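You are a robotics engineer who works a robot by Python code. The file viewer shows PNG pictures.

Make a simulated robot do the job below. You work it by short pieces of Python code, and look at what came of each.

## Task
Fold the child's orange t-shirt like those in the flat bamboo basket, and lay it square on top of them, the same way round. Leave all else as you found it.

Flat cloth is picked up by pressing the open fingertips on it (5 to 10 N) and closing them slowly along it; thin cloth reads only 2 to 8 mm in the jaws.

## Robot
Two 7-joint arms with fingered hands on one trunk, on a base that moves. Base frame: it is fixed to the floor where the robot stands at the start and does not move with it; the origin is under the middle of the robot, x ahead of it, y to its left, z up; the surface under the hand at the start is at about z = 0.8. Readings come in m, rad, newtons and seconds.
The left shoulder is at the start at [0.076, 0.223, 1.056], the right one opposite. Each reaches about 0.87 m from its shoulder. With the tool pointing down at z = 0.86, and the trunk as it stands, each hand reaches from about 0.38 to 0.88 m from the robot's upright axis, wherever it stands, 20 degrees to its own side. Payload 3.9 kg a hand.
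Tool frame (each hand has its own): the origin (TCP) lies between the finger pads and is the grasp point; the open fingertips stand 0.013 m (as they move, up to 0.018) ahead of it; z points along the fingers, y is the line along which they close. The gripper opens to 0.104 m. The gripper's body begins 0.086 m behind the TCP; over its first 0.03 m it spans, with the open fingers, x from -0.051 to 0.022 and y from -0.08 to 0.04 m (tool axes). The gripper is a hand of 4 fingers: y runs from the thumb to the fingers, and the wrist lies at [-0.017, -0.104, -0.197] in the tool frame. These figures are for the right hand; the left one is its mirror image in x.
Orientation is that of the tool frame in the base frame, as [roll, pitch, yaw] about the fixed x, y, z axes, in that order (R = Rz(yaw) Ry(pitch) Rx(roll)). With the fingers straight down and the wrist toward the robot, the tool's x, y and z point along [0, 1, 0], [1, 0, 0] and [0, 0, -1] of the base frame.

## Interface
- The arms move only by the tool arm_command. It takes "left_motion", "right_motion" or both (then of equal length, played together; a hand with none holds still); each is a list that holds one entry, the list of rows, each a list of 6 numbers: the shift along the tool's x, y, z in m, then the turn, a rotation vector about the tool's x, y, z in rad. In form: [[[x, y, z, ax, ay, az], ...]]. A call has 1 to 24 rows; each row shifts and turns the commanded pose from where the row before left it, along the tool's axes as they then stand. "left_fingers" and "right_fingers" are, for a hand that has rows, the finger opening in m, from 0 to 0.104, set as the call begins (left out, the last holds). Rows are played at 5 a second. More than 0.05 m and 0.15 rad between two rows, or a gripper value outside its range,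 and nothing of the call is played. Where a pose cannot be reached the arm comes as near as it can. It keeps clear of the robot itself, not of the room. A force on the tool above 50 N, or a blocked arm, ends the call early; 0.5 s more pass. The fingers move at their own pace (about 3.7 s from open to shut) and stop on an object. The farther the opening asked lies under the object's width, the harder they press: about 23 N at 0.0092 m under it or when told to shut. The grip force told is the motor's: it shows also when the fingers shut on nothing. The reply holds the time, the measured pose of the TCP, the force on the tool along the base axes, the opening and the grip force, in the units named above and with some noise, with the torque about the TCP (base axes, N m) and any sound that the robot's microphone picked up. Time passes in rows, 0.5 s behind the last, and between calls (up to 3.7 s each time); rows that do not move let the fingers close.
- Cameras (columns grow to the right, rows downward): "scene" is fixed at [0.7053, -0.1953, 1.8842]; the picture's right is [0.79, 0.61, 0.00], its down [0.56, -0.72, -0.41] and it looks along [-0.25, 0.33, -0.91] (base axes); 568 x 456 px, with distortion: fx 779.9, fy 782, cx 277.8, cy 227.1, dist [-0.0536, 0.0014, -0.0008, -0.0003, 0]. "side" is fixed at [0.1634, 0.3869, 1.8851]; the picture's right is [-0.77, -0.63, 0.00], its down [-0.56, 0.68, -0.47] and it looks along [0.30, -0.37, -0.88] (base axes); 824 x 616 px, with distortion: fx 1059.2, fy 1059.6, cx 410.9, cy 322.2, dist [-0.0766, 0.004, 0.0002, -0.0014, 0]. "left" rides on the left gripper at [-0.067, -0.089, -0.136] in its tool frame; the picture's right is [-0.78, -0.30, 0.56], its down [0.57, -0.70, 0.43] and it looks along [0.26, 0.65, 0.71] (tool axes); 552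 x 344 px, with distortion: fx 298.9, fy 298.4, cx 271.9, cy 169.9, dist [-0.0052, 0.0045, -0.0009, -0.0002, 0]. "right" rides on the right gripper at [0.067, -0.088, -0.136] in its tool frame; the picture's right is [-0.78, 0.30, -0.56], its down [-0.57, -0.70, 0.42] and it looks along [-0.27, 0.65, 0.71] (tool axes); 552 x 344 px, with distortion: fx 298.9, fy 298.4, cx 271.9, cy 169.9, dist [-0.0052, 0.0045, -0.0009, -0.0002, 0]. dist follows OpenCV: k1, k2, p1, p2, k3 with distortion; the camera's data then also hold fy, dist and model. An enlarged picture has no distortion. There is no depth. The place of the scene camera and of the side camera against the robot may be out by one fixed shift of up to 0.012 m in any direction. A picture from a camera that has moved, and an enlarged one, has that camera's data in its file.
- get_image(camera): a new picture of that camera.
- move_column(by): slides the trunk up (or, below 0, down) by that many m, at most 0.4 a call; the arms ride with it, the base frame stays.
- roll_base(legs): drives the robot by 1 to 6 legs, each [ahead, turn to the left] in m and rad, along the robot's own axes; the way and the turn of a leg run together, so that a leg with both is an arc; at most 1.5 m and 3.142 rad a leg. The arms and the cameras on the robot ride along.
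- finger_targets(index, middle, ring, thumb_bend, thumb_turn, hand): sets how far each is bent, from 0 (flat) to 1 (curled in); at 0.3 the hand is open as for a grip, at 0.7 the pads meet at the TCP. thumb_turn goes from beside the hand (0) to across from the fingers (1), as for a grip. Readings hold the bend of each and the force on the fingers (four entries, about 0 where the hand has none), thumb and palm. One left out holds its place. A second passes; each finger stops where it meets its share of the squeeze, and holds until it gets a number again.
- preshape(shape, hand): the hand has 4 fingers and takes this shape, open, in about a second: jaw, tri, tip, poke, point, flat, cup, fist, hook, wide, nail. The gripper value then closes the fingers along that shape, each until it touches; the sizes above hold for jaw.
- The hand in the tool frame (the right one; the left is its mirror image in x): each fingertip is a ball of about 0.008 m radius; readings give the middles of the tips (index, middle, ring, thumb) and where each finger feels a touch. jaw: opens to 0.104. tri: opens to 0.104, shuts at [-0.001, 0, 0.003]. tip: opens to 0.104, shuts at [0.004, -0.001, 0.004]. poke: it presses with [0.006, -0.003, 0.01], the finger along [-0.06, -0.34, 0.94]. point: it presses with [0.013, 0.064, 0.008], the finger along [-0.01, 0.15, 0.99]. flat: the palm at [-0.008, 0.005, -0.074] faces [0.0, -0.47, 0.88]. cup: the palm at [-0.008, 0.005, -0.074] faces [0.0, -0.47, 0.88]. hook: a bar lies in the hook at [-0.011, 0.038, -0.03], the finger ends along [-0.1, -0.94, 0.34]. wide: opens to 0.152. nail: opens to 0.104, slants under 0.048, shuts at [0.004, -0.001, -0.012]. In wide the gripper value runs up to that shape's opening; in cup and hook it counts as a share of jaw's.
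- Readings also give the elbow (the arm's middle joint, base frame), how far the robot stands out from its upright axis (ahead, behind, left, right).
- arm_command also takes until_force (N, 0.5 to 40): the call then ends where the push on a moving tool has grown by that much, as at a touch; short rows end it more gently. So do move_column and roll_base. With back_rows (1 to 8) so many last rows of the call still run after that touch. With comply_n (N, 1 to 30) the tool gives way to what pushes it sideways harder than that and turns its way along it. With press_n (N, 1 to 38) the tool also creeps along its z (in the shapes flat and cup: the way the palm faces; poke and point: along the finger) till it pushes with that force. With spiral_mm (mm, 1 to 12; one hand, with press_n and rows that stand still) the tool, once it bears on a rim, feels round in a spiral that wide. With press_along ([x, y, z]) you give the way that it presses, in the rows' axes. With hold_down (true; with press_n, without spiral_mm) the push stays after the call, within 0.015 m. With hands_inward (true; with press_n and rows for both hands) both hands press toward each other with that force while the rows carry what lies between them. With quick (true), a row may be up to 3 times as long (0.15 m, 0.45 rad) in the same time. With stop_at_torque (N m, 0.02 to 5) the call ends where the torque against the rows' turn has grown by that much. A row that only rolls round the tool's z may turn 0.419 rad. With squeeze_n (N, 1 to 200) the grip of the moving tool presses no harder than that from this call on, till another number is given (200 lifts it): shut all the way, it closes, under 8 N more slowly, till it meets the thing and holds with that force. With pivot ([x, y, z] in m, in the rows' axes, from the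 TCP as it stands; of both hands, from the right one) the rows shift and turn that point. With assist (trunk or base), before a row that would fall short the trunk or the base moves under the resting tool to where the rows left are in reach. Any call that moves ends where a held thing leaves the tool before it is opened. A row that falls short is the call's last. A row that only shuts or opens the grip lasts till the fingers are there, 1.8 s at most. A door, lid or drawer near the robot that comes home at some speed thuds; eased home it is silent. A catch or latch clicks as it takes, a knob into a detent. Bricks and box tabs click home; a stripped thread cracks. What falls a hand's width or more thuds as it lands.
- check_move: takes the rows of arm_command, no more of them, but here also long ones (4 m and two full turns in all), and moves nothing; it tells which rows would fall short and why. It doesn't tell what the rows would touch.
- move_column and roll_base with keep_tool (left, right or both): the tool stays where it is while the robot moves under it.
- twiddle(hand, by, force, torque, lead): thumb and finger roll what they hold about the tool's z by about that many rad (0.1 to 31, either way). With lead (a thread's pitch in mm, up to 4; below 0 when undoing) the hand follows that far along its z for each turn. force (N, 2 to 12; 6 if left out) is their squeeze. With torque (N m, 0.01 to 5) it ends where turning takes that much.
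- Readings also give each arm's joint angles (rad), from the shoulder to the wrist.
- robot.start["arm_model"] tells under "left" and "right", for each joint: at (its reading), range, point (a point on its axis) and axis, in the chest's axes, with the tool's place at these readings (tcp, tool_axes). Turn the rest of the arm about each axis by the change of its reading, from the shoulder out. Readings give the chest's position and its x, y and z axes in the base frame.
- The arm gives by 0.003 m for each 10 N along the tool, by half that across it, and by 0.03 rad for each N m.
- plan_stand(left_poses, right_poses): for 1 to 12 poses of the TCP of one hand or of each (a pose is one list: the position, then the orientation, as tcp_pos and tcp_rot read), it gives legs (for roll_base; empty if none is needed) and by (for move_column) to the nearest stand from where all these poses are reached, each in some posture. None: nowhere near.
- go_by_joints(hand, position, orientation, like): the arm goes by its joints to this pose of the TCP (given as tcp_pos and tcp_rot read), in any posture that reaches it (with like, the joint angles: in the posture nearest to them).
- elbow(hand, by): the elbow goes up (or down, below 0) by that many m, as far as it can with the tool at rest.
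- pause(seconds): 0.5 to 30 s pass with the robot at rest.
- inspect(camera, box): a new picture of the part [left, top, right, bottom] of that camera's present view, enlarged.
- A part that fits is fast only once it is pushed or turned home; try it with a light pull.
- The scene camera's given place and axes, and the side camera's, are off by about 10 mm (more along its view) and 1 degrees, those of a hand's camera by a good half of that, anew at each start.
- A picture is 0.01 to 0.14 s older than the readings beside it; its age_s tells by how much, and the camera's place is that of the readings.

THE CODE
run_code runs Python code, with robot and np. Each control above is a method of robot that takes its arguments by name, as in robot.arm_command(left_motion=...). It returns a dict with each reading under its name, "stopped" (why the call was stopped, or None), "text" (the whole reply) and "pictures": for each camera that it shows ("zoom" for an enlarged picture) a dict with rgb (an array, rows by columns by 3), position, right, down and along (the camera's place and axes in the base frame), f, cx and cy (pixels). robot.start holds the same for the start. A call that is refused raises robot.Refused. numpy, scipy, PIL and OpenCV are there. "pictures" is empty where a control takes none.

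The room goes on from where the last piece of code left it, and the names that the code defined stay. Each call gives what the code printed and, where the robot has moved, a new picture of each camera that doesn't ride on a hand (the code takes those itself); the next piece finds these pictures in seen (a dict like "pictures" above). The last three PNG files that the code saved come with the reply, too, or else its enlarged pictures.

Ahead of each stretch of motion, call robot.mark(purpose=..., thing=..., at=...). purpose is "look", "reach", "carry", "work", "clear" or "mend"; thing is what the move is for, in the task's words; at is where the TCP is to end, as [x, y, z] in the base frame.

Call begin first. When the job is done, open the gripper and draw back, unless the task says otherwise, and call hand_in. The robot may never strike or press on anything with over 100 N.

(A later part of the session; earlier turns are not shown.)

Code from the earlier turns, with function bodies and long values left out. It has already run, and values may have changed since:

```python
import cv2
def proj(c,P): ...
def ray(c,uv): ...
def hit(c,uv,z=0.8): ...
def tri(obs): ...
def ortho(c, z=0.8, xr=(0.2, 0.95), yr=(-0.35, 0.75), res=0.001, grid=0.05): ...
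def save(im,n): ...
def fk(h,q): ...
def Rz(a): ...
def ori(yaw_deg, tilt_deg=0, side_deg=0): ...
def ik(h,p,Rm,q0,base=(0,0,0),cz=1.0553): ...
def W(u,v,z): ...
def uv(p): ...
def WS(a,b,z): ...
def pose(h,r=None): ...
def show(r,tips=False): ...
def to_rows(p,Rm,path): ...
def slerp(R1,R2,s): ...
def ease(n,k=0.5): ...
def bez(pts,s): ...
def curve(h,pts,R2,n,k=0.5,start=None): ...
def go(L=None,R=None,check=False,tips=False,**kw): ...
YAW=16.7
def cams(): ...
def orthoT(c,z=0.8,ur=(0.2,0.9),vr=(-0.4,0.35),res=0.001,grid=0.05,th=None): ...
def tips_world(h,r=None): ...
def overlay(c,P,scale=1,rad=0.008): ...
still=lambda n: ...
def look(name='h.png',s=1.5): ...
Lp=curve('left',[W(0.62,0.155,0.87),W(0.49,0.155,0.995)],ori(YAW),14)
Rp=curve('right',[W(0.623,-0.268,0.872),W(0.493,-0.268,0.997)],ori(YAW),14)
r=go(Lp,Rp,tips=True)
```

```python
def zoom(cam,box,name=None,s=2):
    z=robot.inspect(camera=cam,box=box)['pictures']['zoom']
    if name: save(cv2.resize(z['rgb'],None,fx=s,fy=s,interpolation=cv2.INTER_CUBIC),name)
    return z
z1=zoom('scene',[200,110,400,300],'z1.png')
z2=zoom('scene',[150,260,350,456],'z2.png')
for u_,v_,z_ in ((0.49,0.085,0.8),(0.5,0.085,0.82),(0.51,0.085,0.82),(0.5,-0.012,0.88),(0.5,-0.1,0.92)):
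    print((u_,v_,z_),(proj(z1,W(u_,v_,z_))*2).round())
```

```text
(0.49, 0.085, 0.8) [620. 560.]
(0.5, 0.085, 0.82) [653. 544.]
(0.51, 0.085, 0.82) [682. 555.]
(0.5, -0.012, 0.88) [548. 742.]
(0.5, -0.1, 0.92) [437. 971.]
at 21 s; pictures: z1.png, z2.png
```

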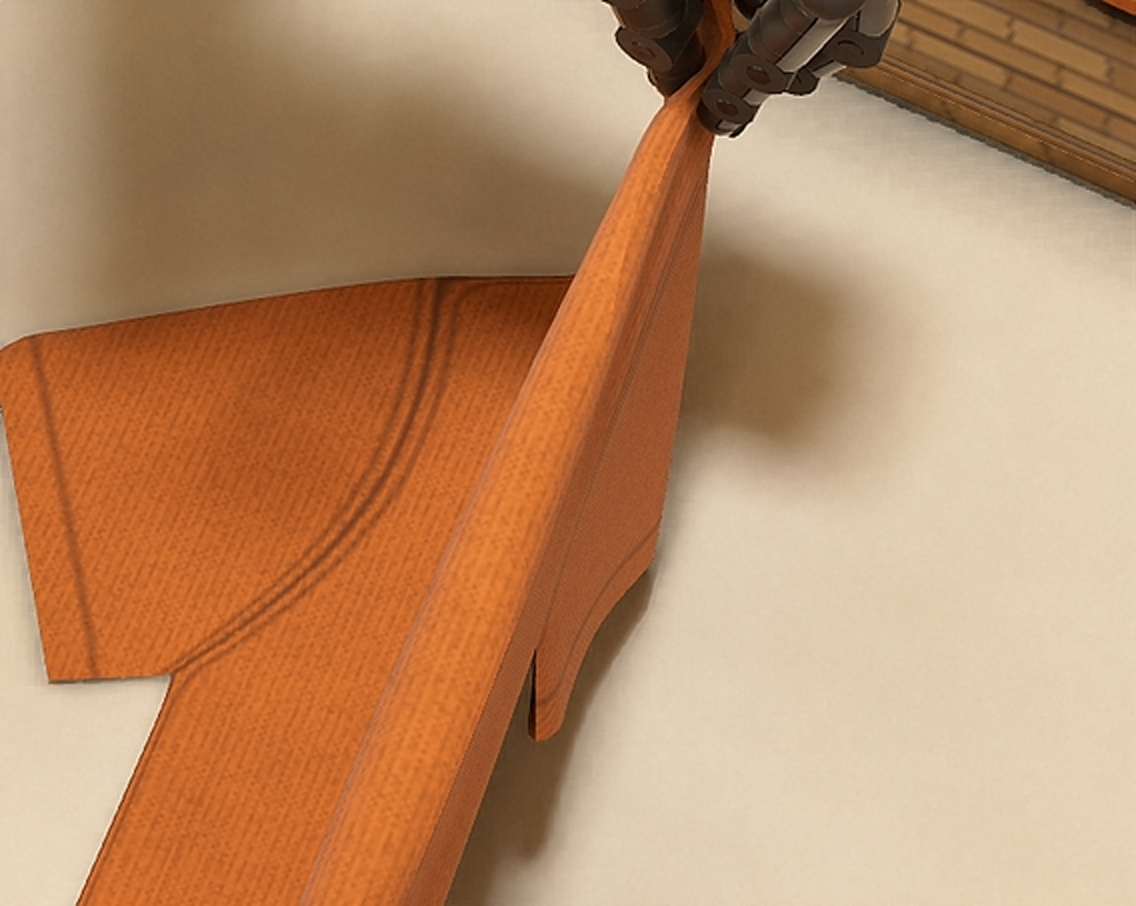

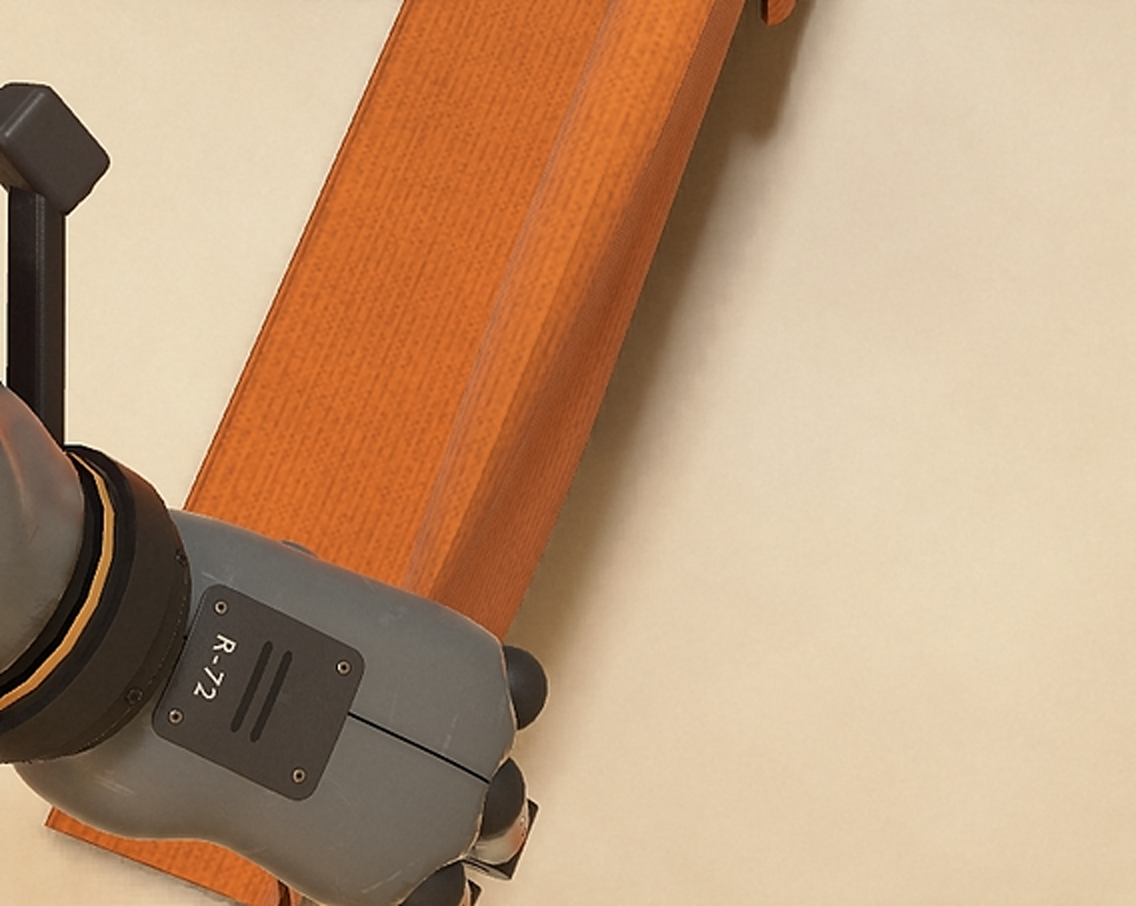

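```python
Lp=curve('left',[W(0.545,0.155,0.965),W(0.60,0.155,0.86),W(0.645,0.155,0.819)],ori(YAW,-20),20)
Rp=curve('right',[W(0.548,-0.268,0.967),W(0.603,-0.268,0.862),W(0.648,-0.268,0.821)],ori(YAW,-20),20)
c=go(Lp,Rp,check=True)
```

```text
every row is in reach
left fingertips at the last pose, as now bent (base frame): [[0.575, 0.328, 0.814], [0.572, 0.346, 0.813], [0.565, 0.362, 0.817], [0.559, 0.332, 0.819]]
right fingertips at the last pose, as now bent (base frame): [[0.697, -0.065, 0.817], [0.703, -0.082, 0.816], [0.707, -0.1, 0.821], [0.688, -0.076, 0.821]]
at 21 s; pictures: scene, side
```

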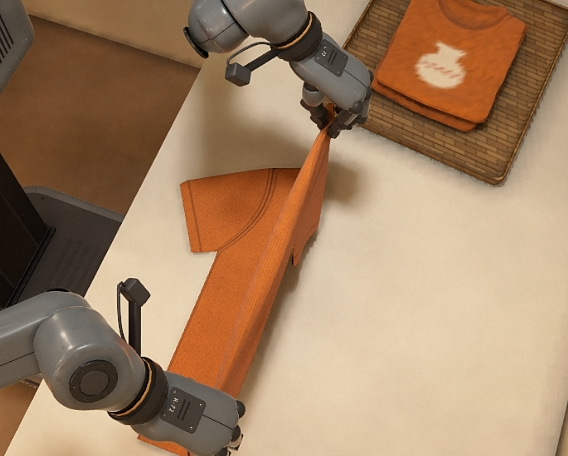

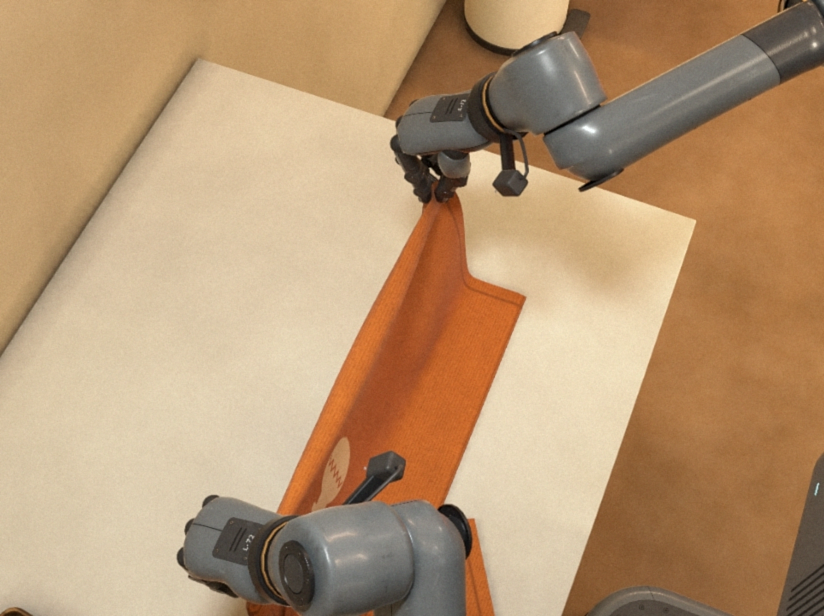

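```python
robot.mark(purpose='work',thing="child's orange t-shirt (fold far side under)",at=[float(x) for x in W(0.645,0.155,0.819)])
r=go(Lp,Rp,tips=True)
C4=look()
save(np.hstack([orthoT(C4['scene']),orthoT(C4['side'])]),'o2.png')
```

```text
t 26.0 stopped None base [-0.071, -0.0106, 0.287] chest [-0.0677, -0.0096, 1.1554]
  left uvz [0.6446 0.1551 0.8187] rot [-2.792 -0.002  1.86 ] F [-0.2, -0.3, 0.0] w 0.0 g 23.3 ff [0.0, 0.0, 0.0, 0.0, 0.0, 0.1] elbow [0.28 0.27 1.04]
    tips [[-0.007, 0.0022, 0.0041], [0.0116, 0.0036, 0.0041], [0.0287, 0.0006, 0.0008], [0.0007, -0.0127, 0.0039]] q [1.005, 0.368, -0.688, 0.934, 0.721, -1.356, 0.539]
  right uvz [ 0.6479 -0.2691  0.8209] rot [-2.793  0.01   1.862] F [-0.5, 0.5, 0.2] w 0.0 g 22.5 ff [0.0, 0.0, 0.0, 0.0, 0.1, 0.1] elbow [ 0.27 -0.34  1.11]
    tips [[0.0068, 0.0019, 0.0039], [-0.011, 0.0038, 0.0054], [-0.0288, -0.0003, 0.0004], [-0.0012, -0.0112, 0.0043]] q [1.175, 0.768, -1.241, 0.974, 1.328, -1.094, 0.469]
at 26 s; pictures: scene, side, h.png, o2.png
```

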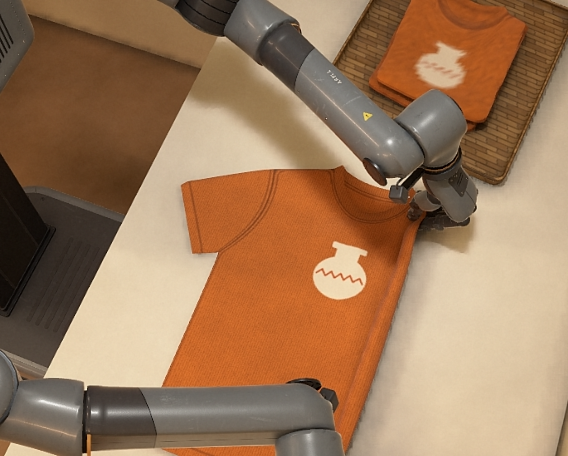

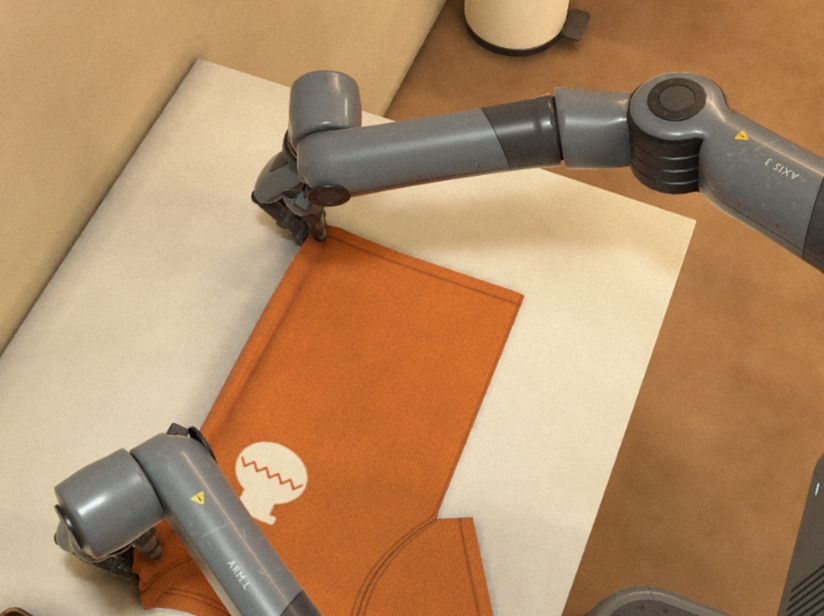

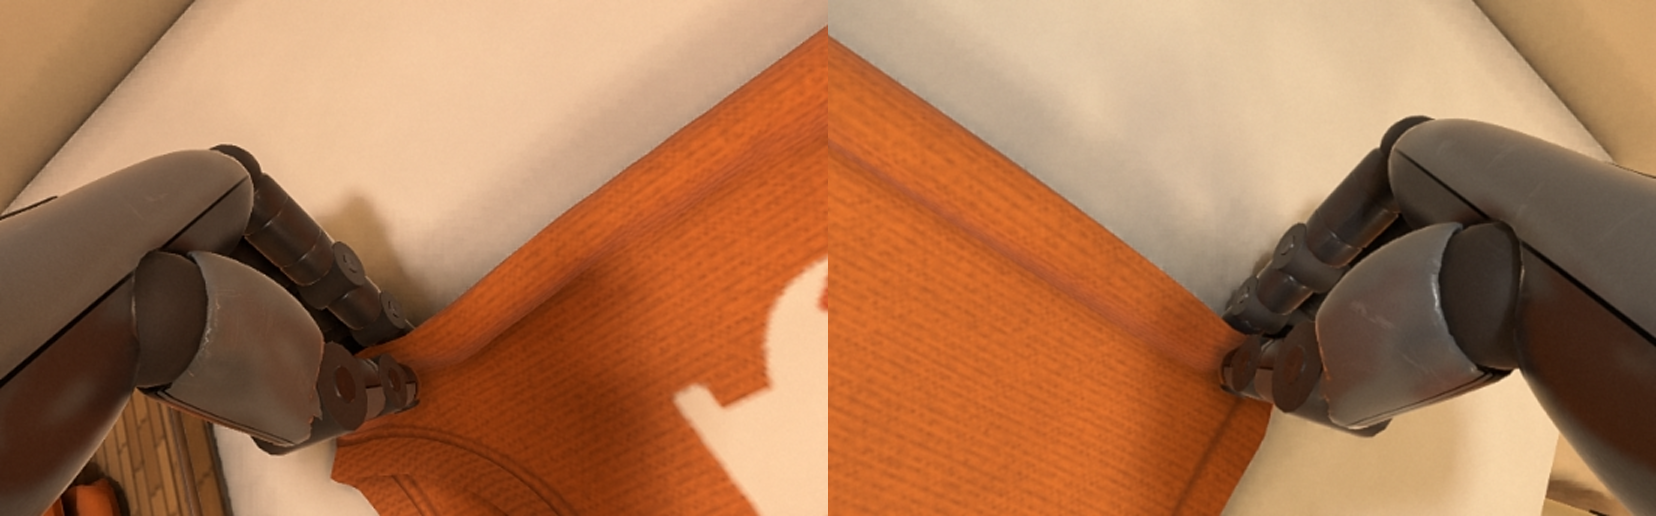

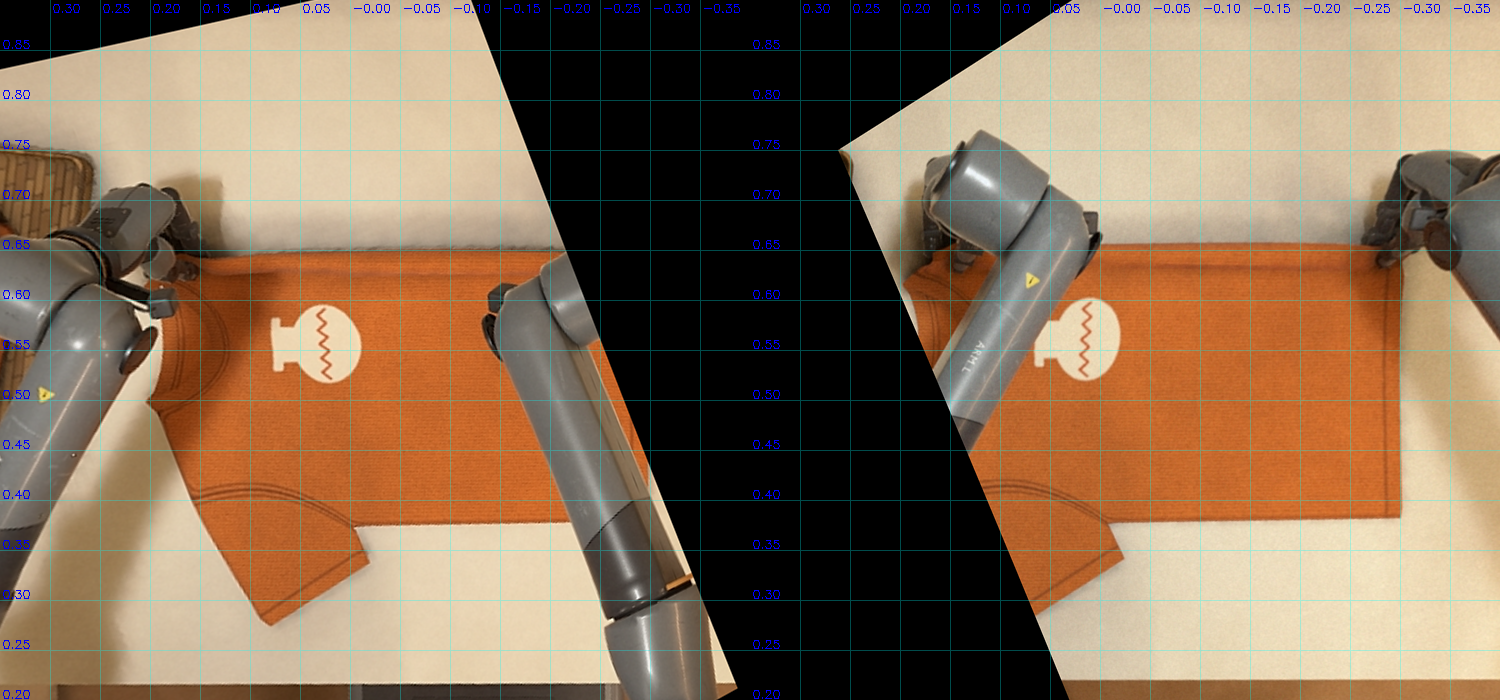

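```python
robot.mark(purpose='clear',thing="child's orange t-shirt (far fold)",at=[float(x) for x in W(0.657,0.155,0.86)])
def hold(h,n): return [pose(h)]*n
def chain(h,segs):
    path=[]; st=pose(h)
    for sg in segs:
        if isinstance(sg,int): path+= [st]*sg
        else:
            path+=curve(h,*sg,start=st); st=path[-1]
    return path
Lp=chain('left',[4,([W(0.657,0.155,0.84),W(0.657,0.155,0.865)],ori(YAW,-17),5,0.3)])
Rp=chain('right',[4,([W(0.66,-0.268,0.842),W(0.66,-0.268,0.867)],ori(YAW,-17),5,0.3)])
r=go(Lp,Rp,left_fingers=0.05,right_fingers=0.05)
C5=look()
save(np.hstack([orthoT(C5['scene']),orthoT(C5['side'])]),'o2.png')
```

```text
t 29.2 stopped None base [-0.071, -0.0106, 0.287] chest [-0.0674, -0.0097, 1.1559]
  left uvz [0.6576 0.1549 0.8644] rot [-2.84  -0.005  1.861] F [-0.5, 0.2, 0.2] w 0.05 g 0.2 ff [0.1, 0.0, 0.1, 0.1, 0.0, 0.0] elbow [0.28 0.28 1.05]
  right uvz [ 0.6609 -0.2693  0.8672] rot [-2.847  0.     1.862] F [-0.1, 0.0, -0.3] w 0.05 g 0.1 ff [0.1, 0.0, 0.1, 0.1, 0.1, 0.0] elbow [ 0.27 -0.35  1.13]
at 29 s; pictures: scene, side, h.png, o2.png
```

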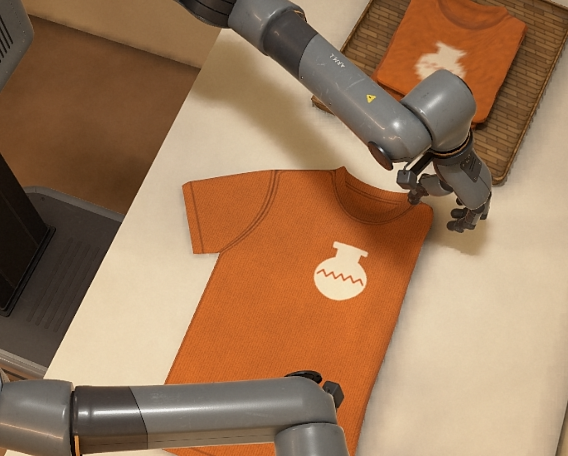

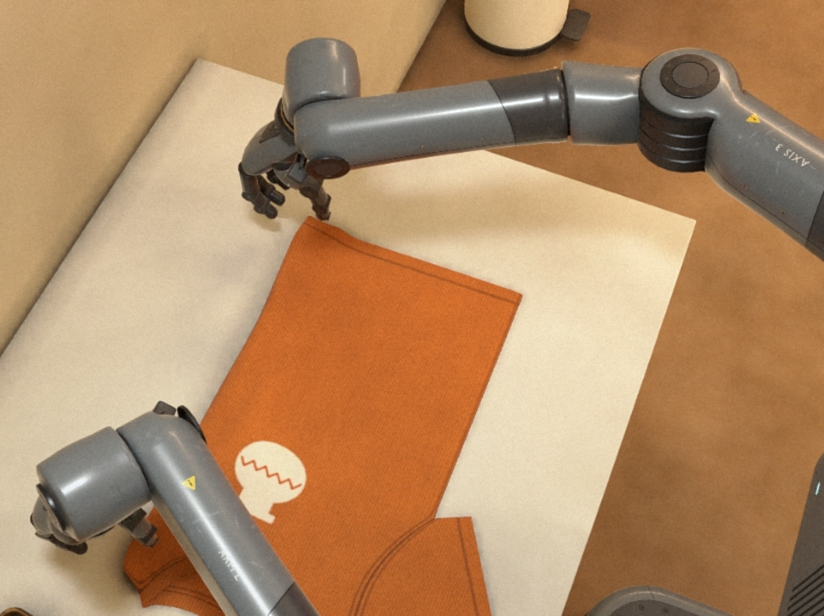

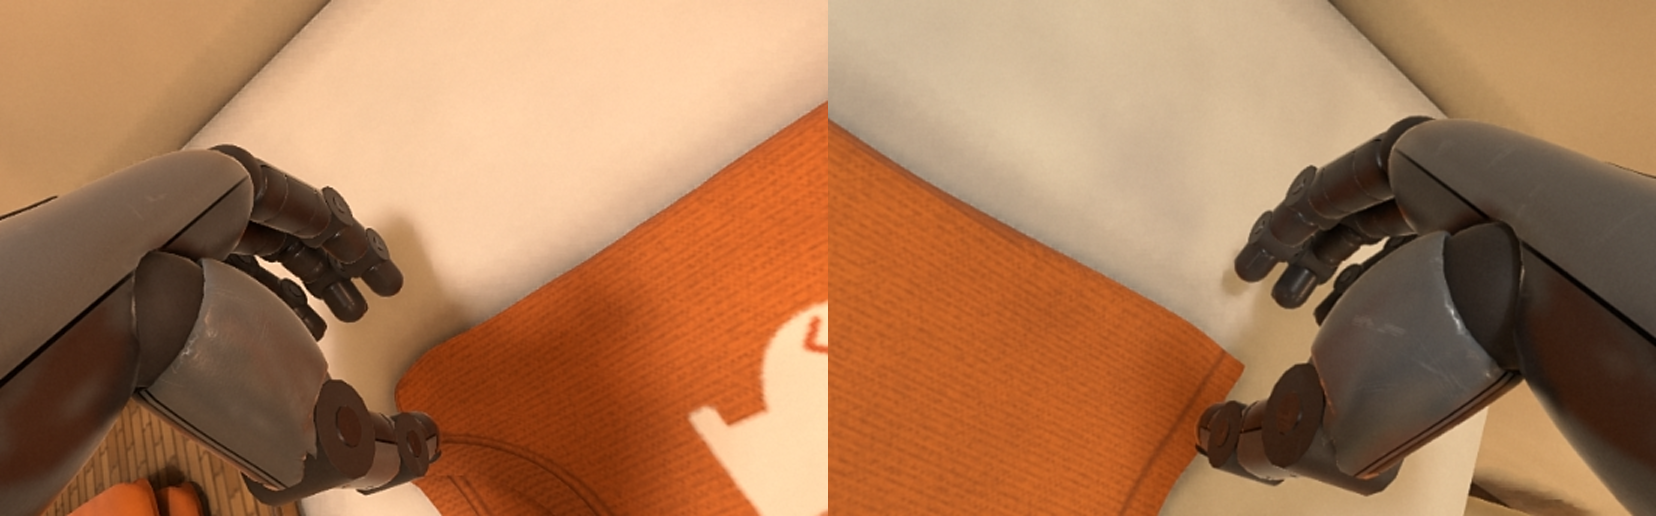

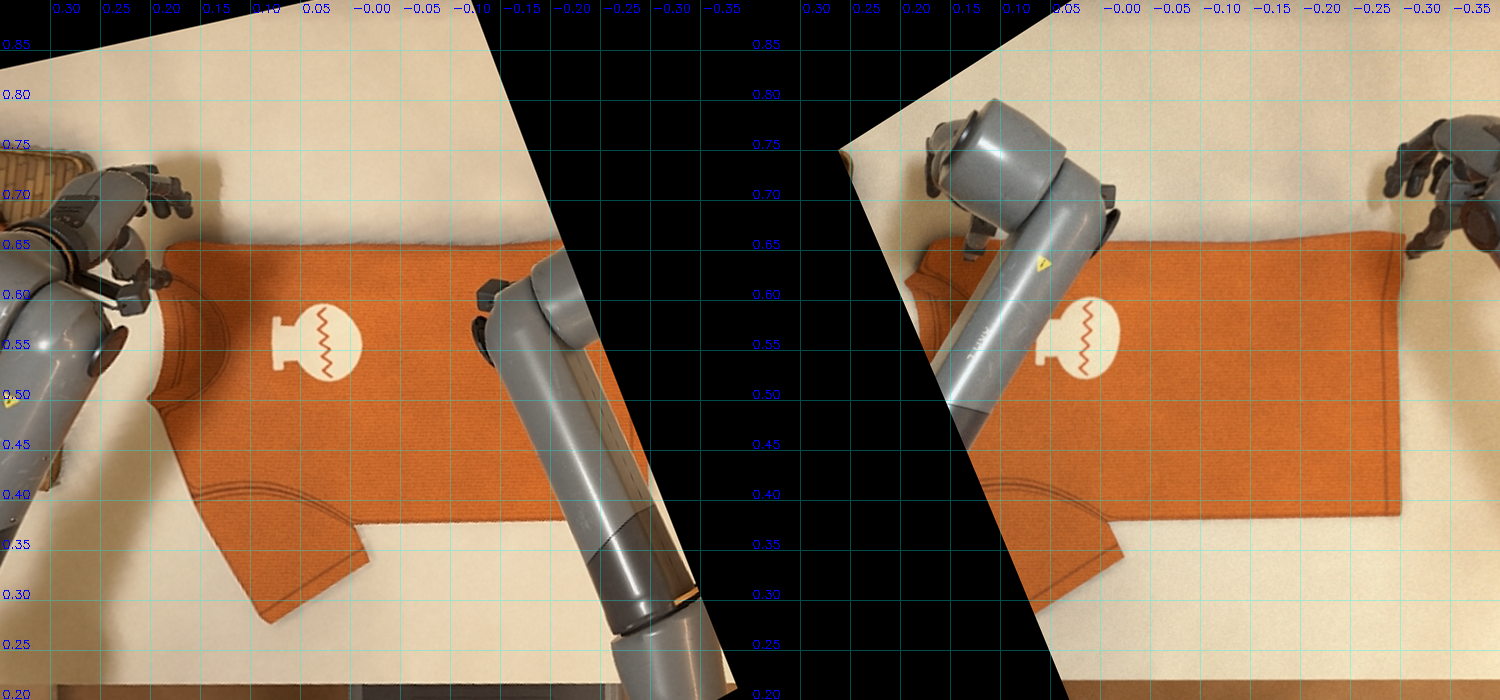

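```python
robot.mark(purpose='reach',thing="child's orange t-shirt (near fold line)",at=[float(x) for x in W(0.463,0.152,0.811)])
Lp=curve('left',[W(0.53,0.153,0.885),W(0.463,0.152,0.875),W(0.463,0.152,0.820)],ori(YAW),12)
Rp=curve('right',[W(0.535,-0.27,0.887),W(0.469,-0.27,0.877),W(0.469,-0.27,0.822)],ori(YAW),12)
r=go(Lp,Rp)
C6=look()
a=orthoT(C6['left'],ur=(0.35,0.70),vr=(-0.1,0.25),res=0.0005); b=orthoT(C6['right'],ur=(0.35,0.70),vr=(-0.4,-0.05),res=0.0005)
save(np.hstack([a,b]),'o.png')
save(np.hstack([orthoT(C6['scene']),orthoT(C6['side'])]),'o2.png')
```

```text
t 32.0 stopped None base [-0.071, -0.0106, 0.287] chest [-0.0673, -0.0097, 1.1549]
  left uvz [0.4623 0.1522 0.8195] rot [ 3.142 -0.002  1.862] F [-0.2, 0.1, 0.1] w 0.05 g 0.1 ff [0.0, 0.1, 0.0, 0.0, 0.0, 0.0] elbow [0.11 0.4  0.94]
  right uvz [ 0.4686 -0.2686  0.8224] rot [-3.14  -0.003  1.861] F [-0.1, -0.2, 0.0] w 0.05 g 0.1 ff [0.1, 0.0, 0.1, 0.1, 0.1, 0.0] elbow [ 0.11 -0.49  1.15]
at 32 s; pictures: scene, side, h.png, o.png, o2.png
```

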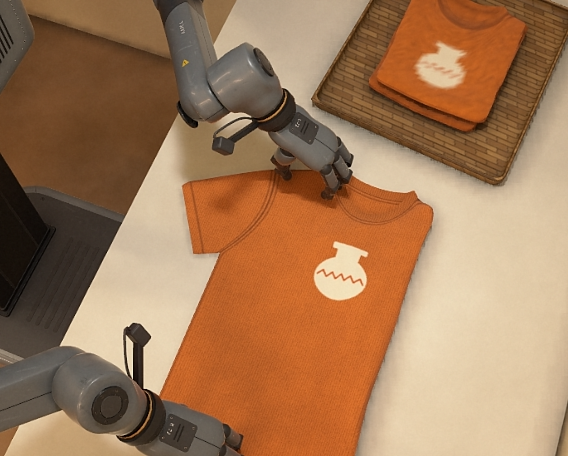

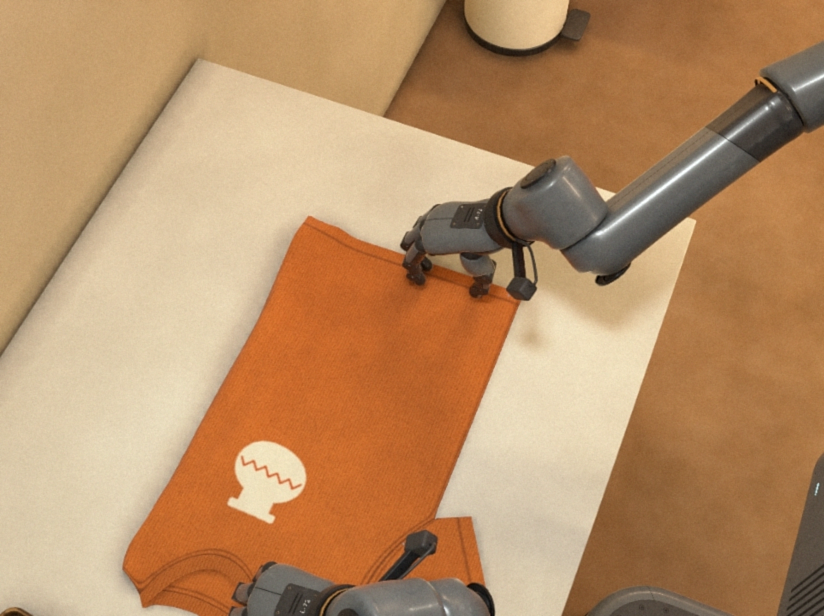

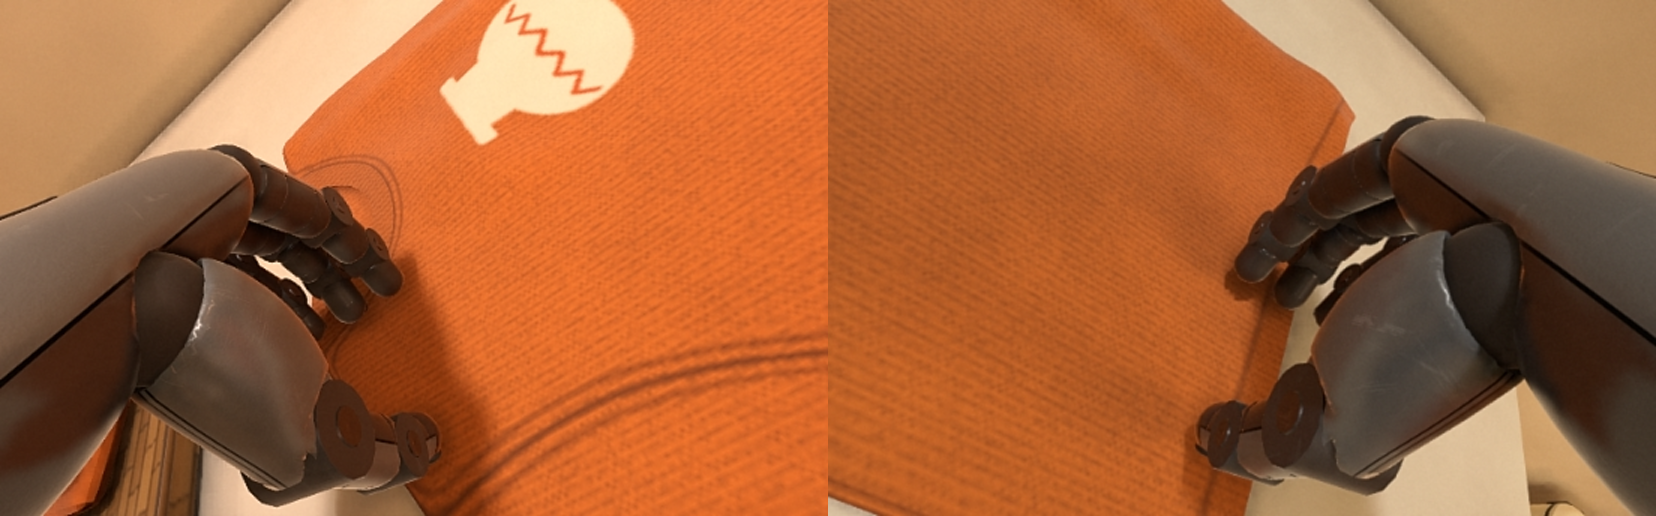

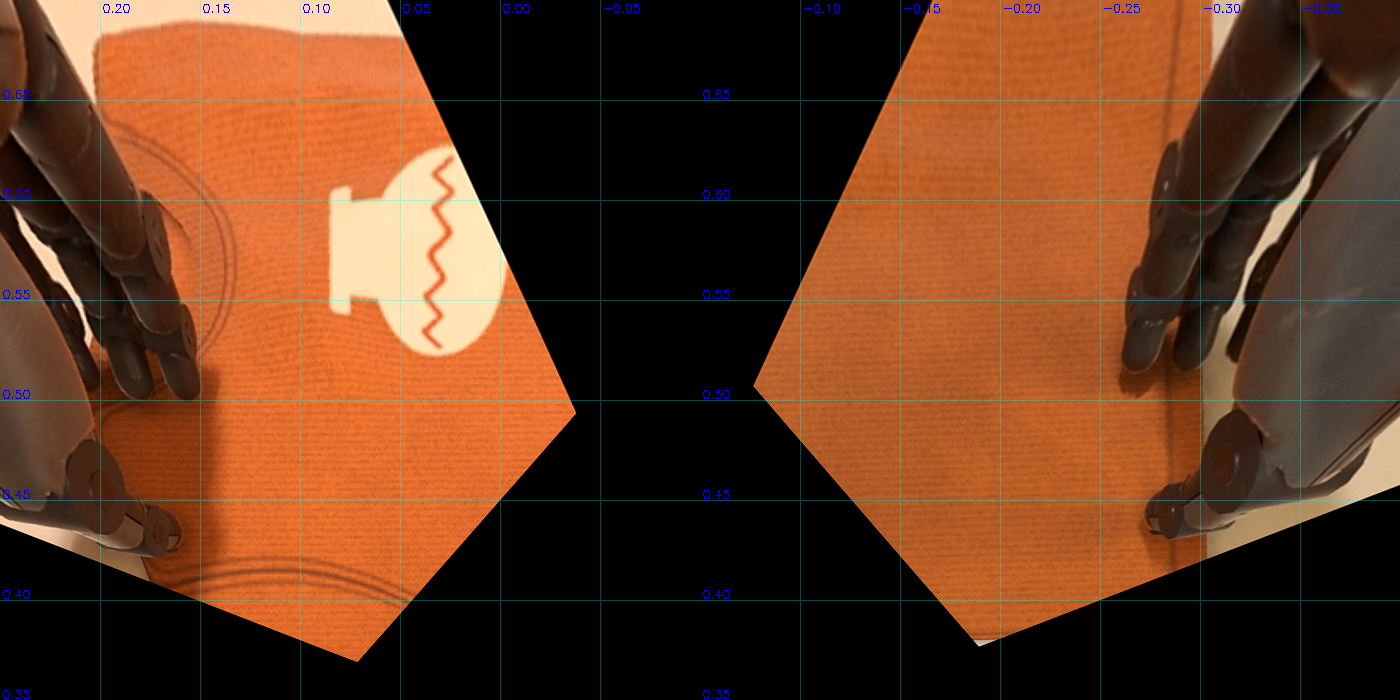

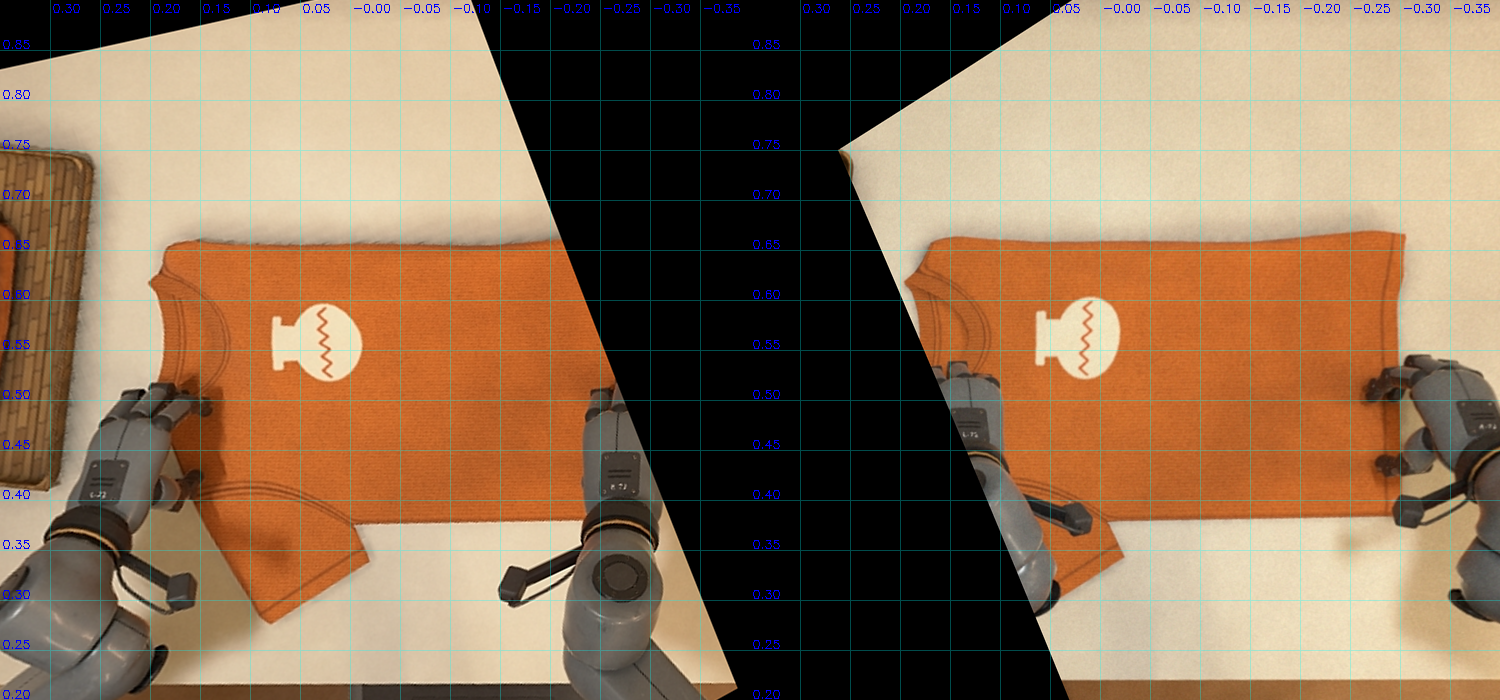

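```python
robot.mark(purpose='work',thing="child's orange t-shirt (pinch near fold line)",at=[float(x) for x in W(0.489,0.152,0.811)])
r=robot.arm_command(left_motion=still(6),right_motion=still(6),press_n=7); show(r)
if min(r['left_ft_force'][2],r['right_ft_force'][2])>4:
    rows=[[[0,0.0027,0,0,0,0]]*10+[[0.]*6]]
    r=robot.arm_command(left_motion=rows,right_motion=rows,press_n=7,left_fingers=0.0,right_fingers=0.0); show(r,True)
C7=look()
save(np.hstack([orthoT(C7['scene']),orthoT(C7['side'])]),'o2.png')
```

```text
t 33.3 stopped None base [-0.071, -0.0106, 0.287] chest [-0.0692, -0.01, 1.1552]
  left uvz [0.4628 0.1521 0.8098] rot [3.135 0.    1.862] F [-0.2, 0.1, 7.8] w 0.0503 g 0.0 ff [0.0, 0.0, 0.0, 0.0, 0.0, 0.0] elbow [0.1  0.4  0.94]
  right uvz [ 0.4686 -0.2688  0.8114] rot [ 3.14  -0.002  1.86 ] F [0.3, -0.4, 6.2] w 0.05 g 0.0 ff [0.0, 0.0, 0.0, 0.0, 0.0, 0.0] elbow [ 0.11 -0.49  1.14]
t 36.0 stopped None base [-0.071, -0.0106, 0.287] chest [-0.0694, -0.0099, 1.1549]
  left uvz [0.4881 0.1519 0.8106] rot [3.136 0.002 1.86 ] F [-1.7, -1.4, 6.3] w 0.0 g 22.8 ff [0.1, 0.0, 0.0, 0.0, 0.0, 0.0] elbow [0.12 0.39 0.94]
    tips [[-0.0066, 0.0036, 0.004], [0.0109, 0.0054, 0.0045], [0.0299, 0.0016, 0.0006], [0.0011, -0.0134, 0.004]] q [0.339, 0.668, -0.702, 1.997, 0.223, -1.342, 0.932]
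  right uvz [ 0.4943 -0.2676  0.8117] rot [ 3.141 -0.004  1.86 ] F [-1.7, 0.8, 6.1] w 0.0 g 22.2 ff [0.0, 0.0, 0.0, 0.1, 0.0, 0.0] elbow [ 0.13 -0.48  1.13]
    tips [[0.0066, 0.0015, 0.0034], [-0.0111, 0.0035, 0.0037], [-0.0291, 0.0001, 0.0003], [-0.0015, -0.0126, 0.0026]] q [0.733, 1.408, -1.239, 2.042, 0.56, -0.792, 1.281]
at 36 s; pictures: scene, side, h.png, o2.png
```

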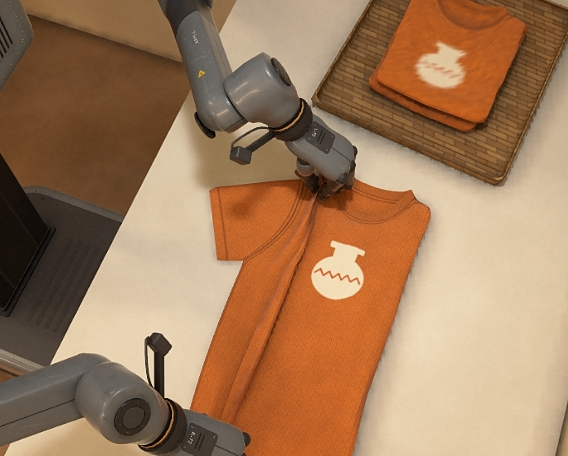

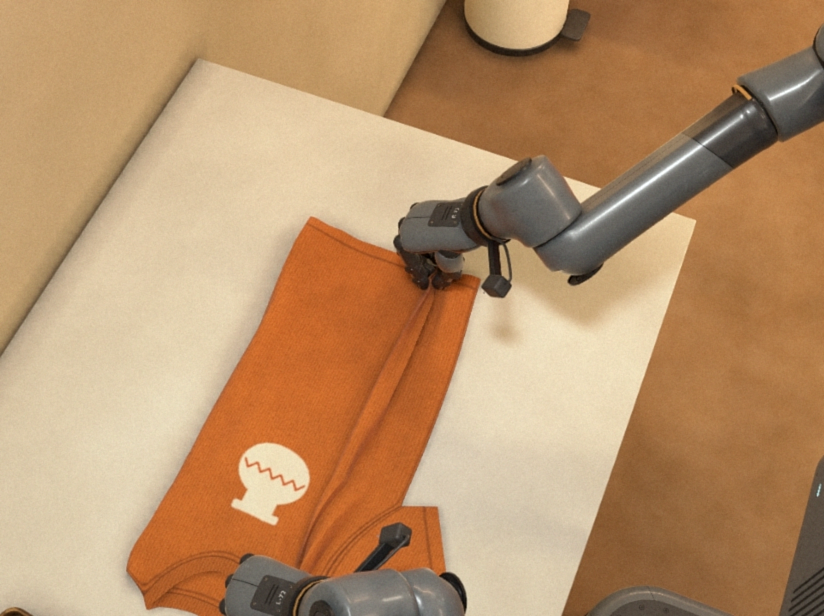

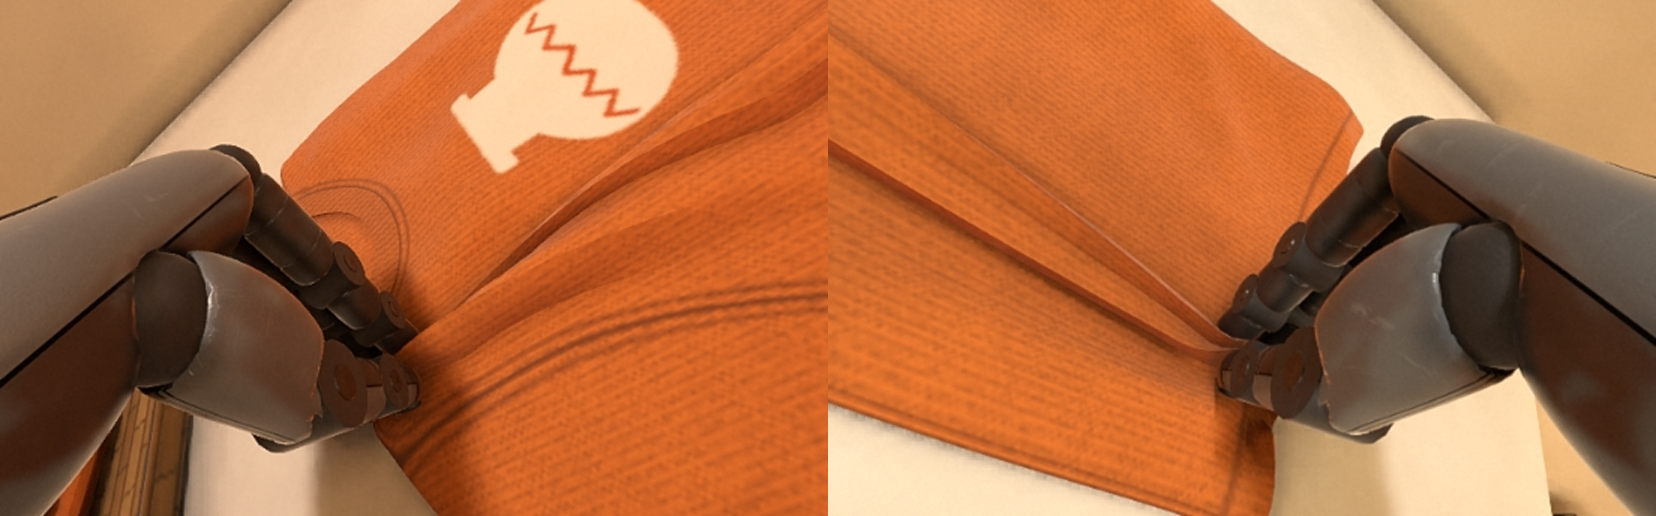

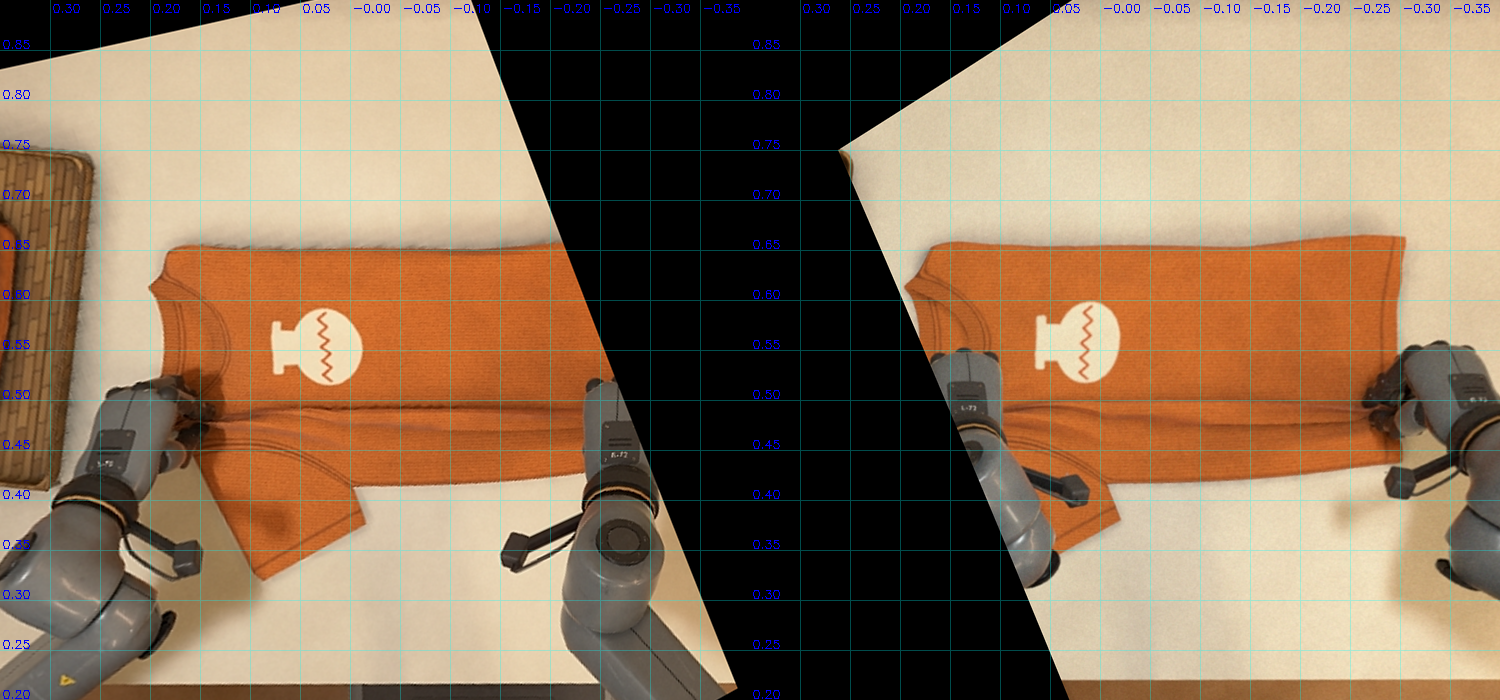

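```python
zoom('right',[130,130,360,300],'z1.png',2); zoom('left',[220,120,450,300],'z2.png',2); zoom('side',[360,220,500,330],'z3.png',1)
```

```text
at 36 s; pictures: z1.png, z2.png, z3.png
```

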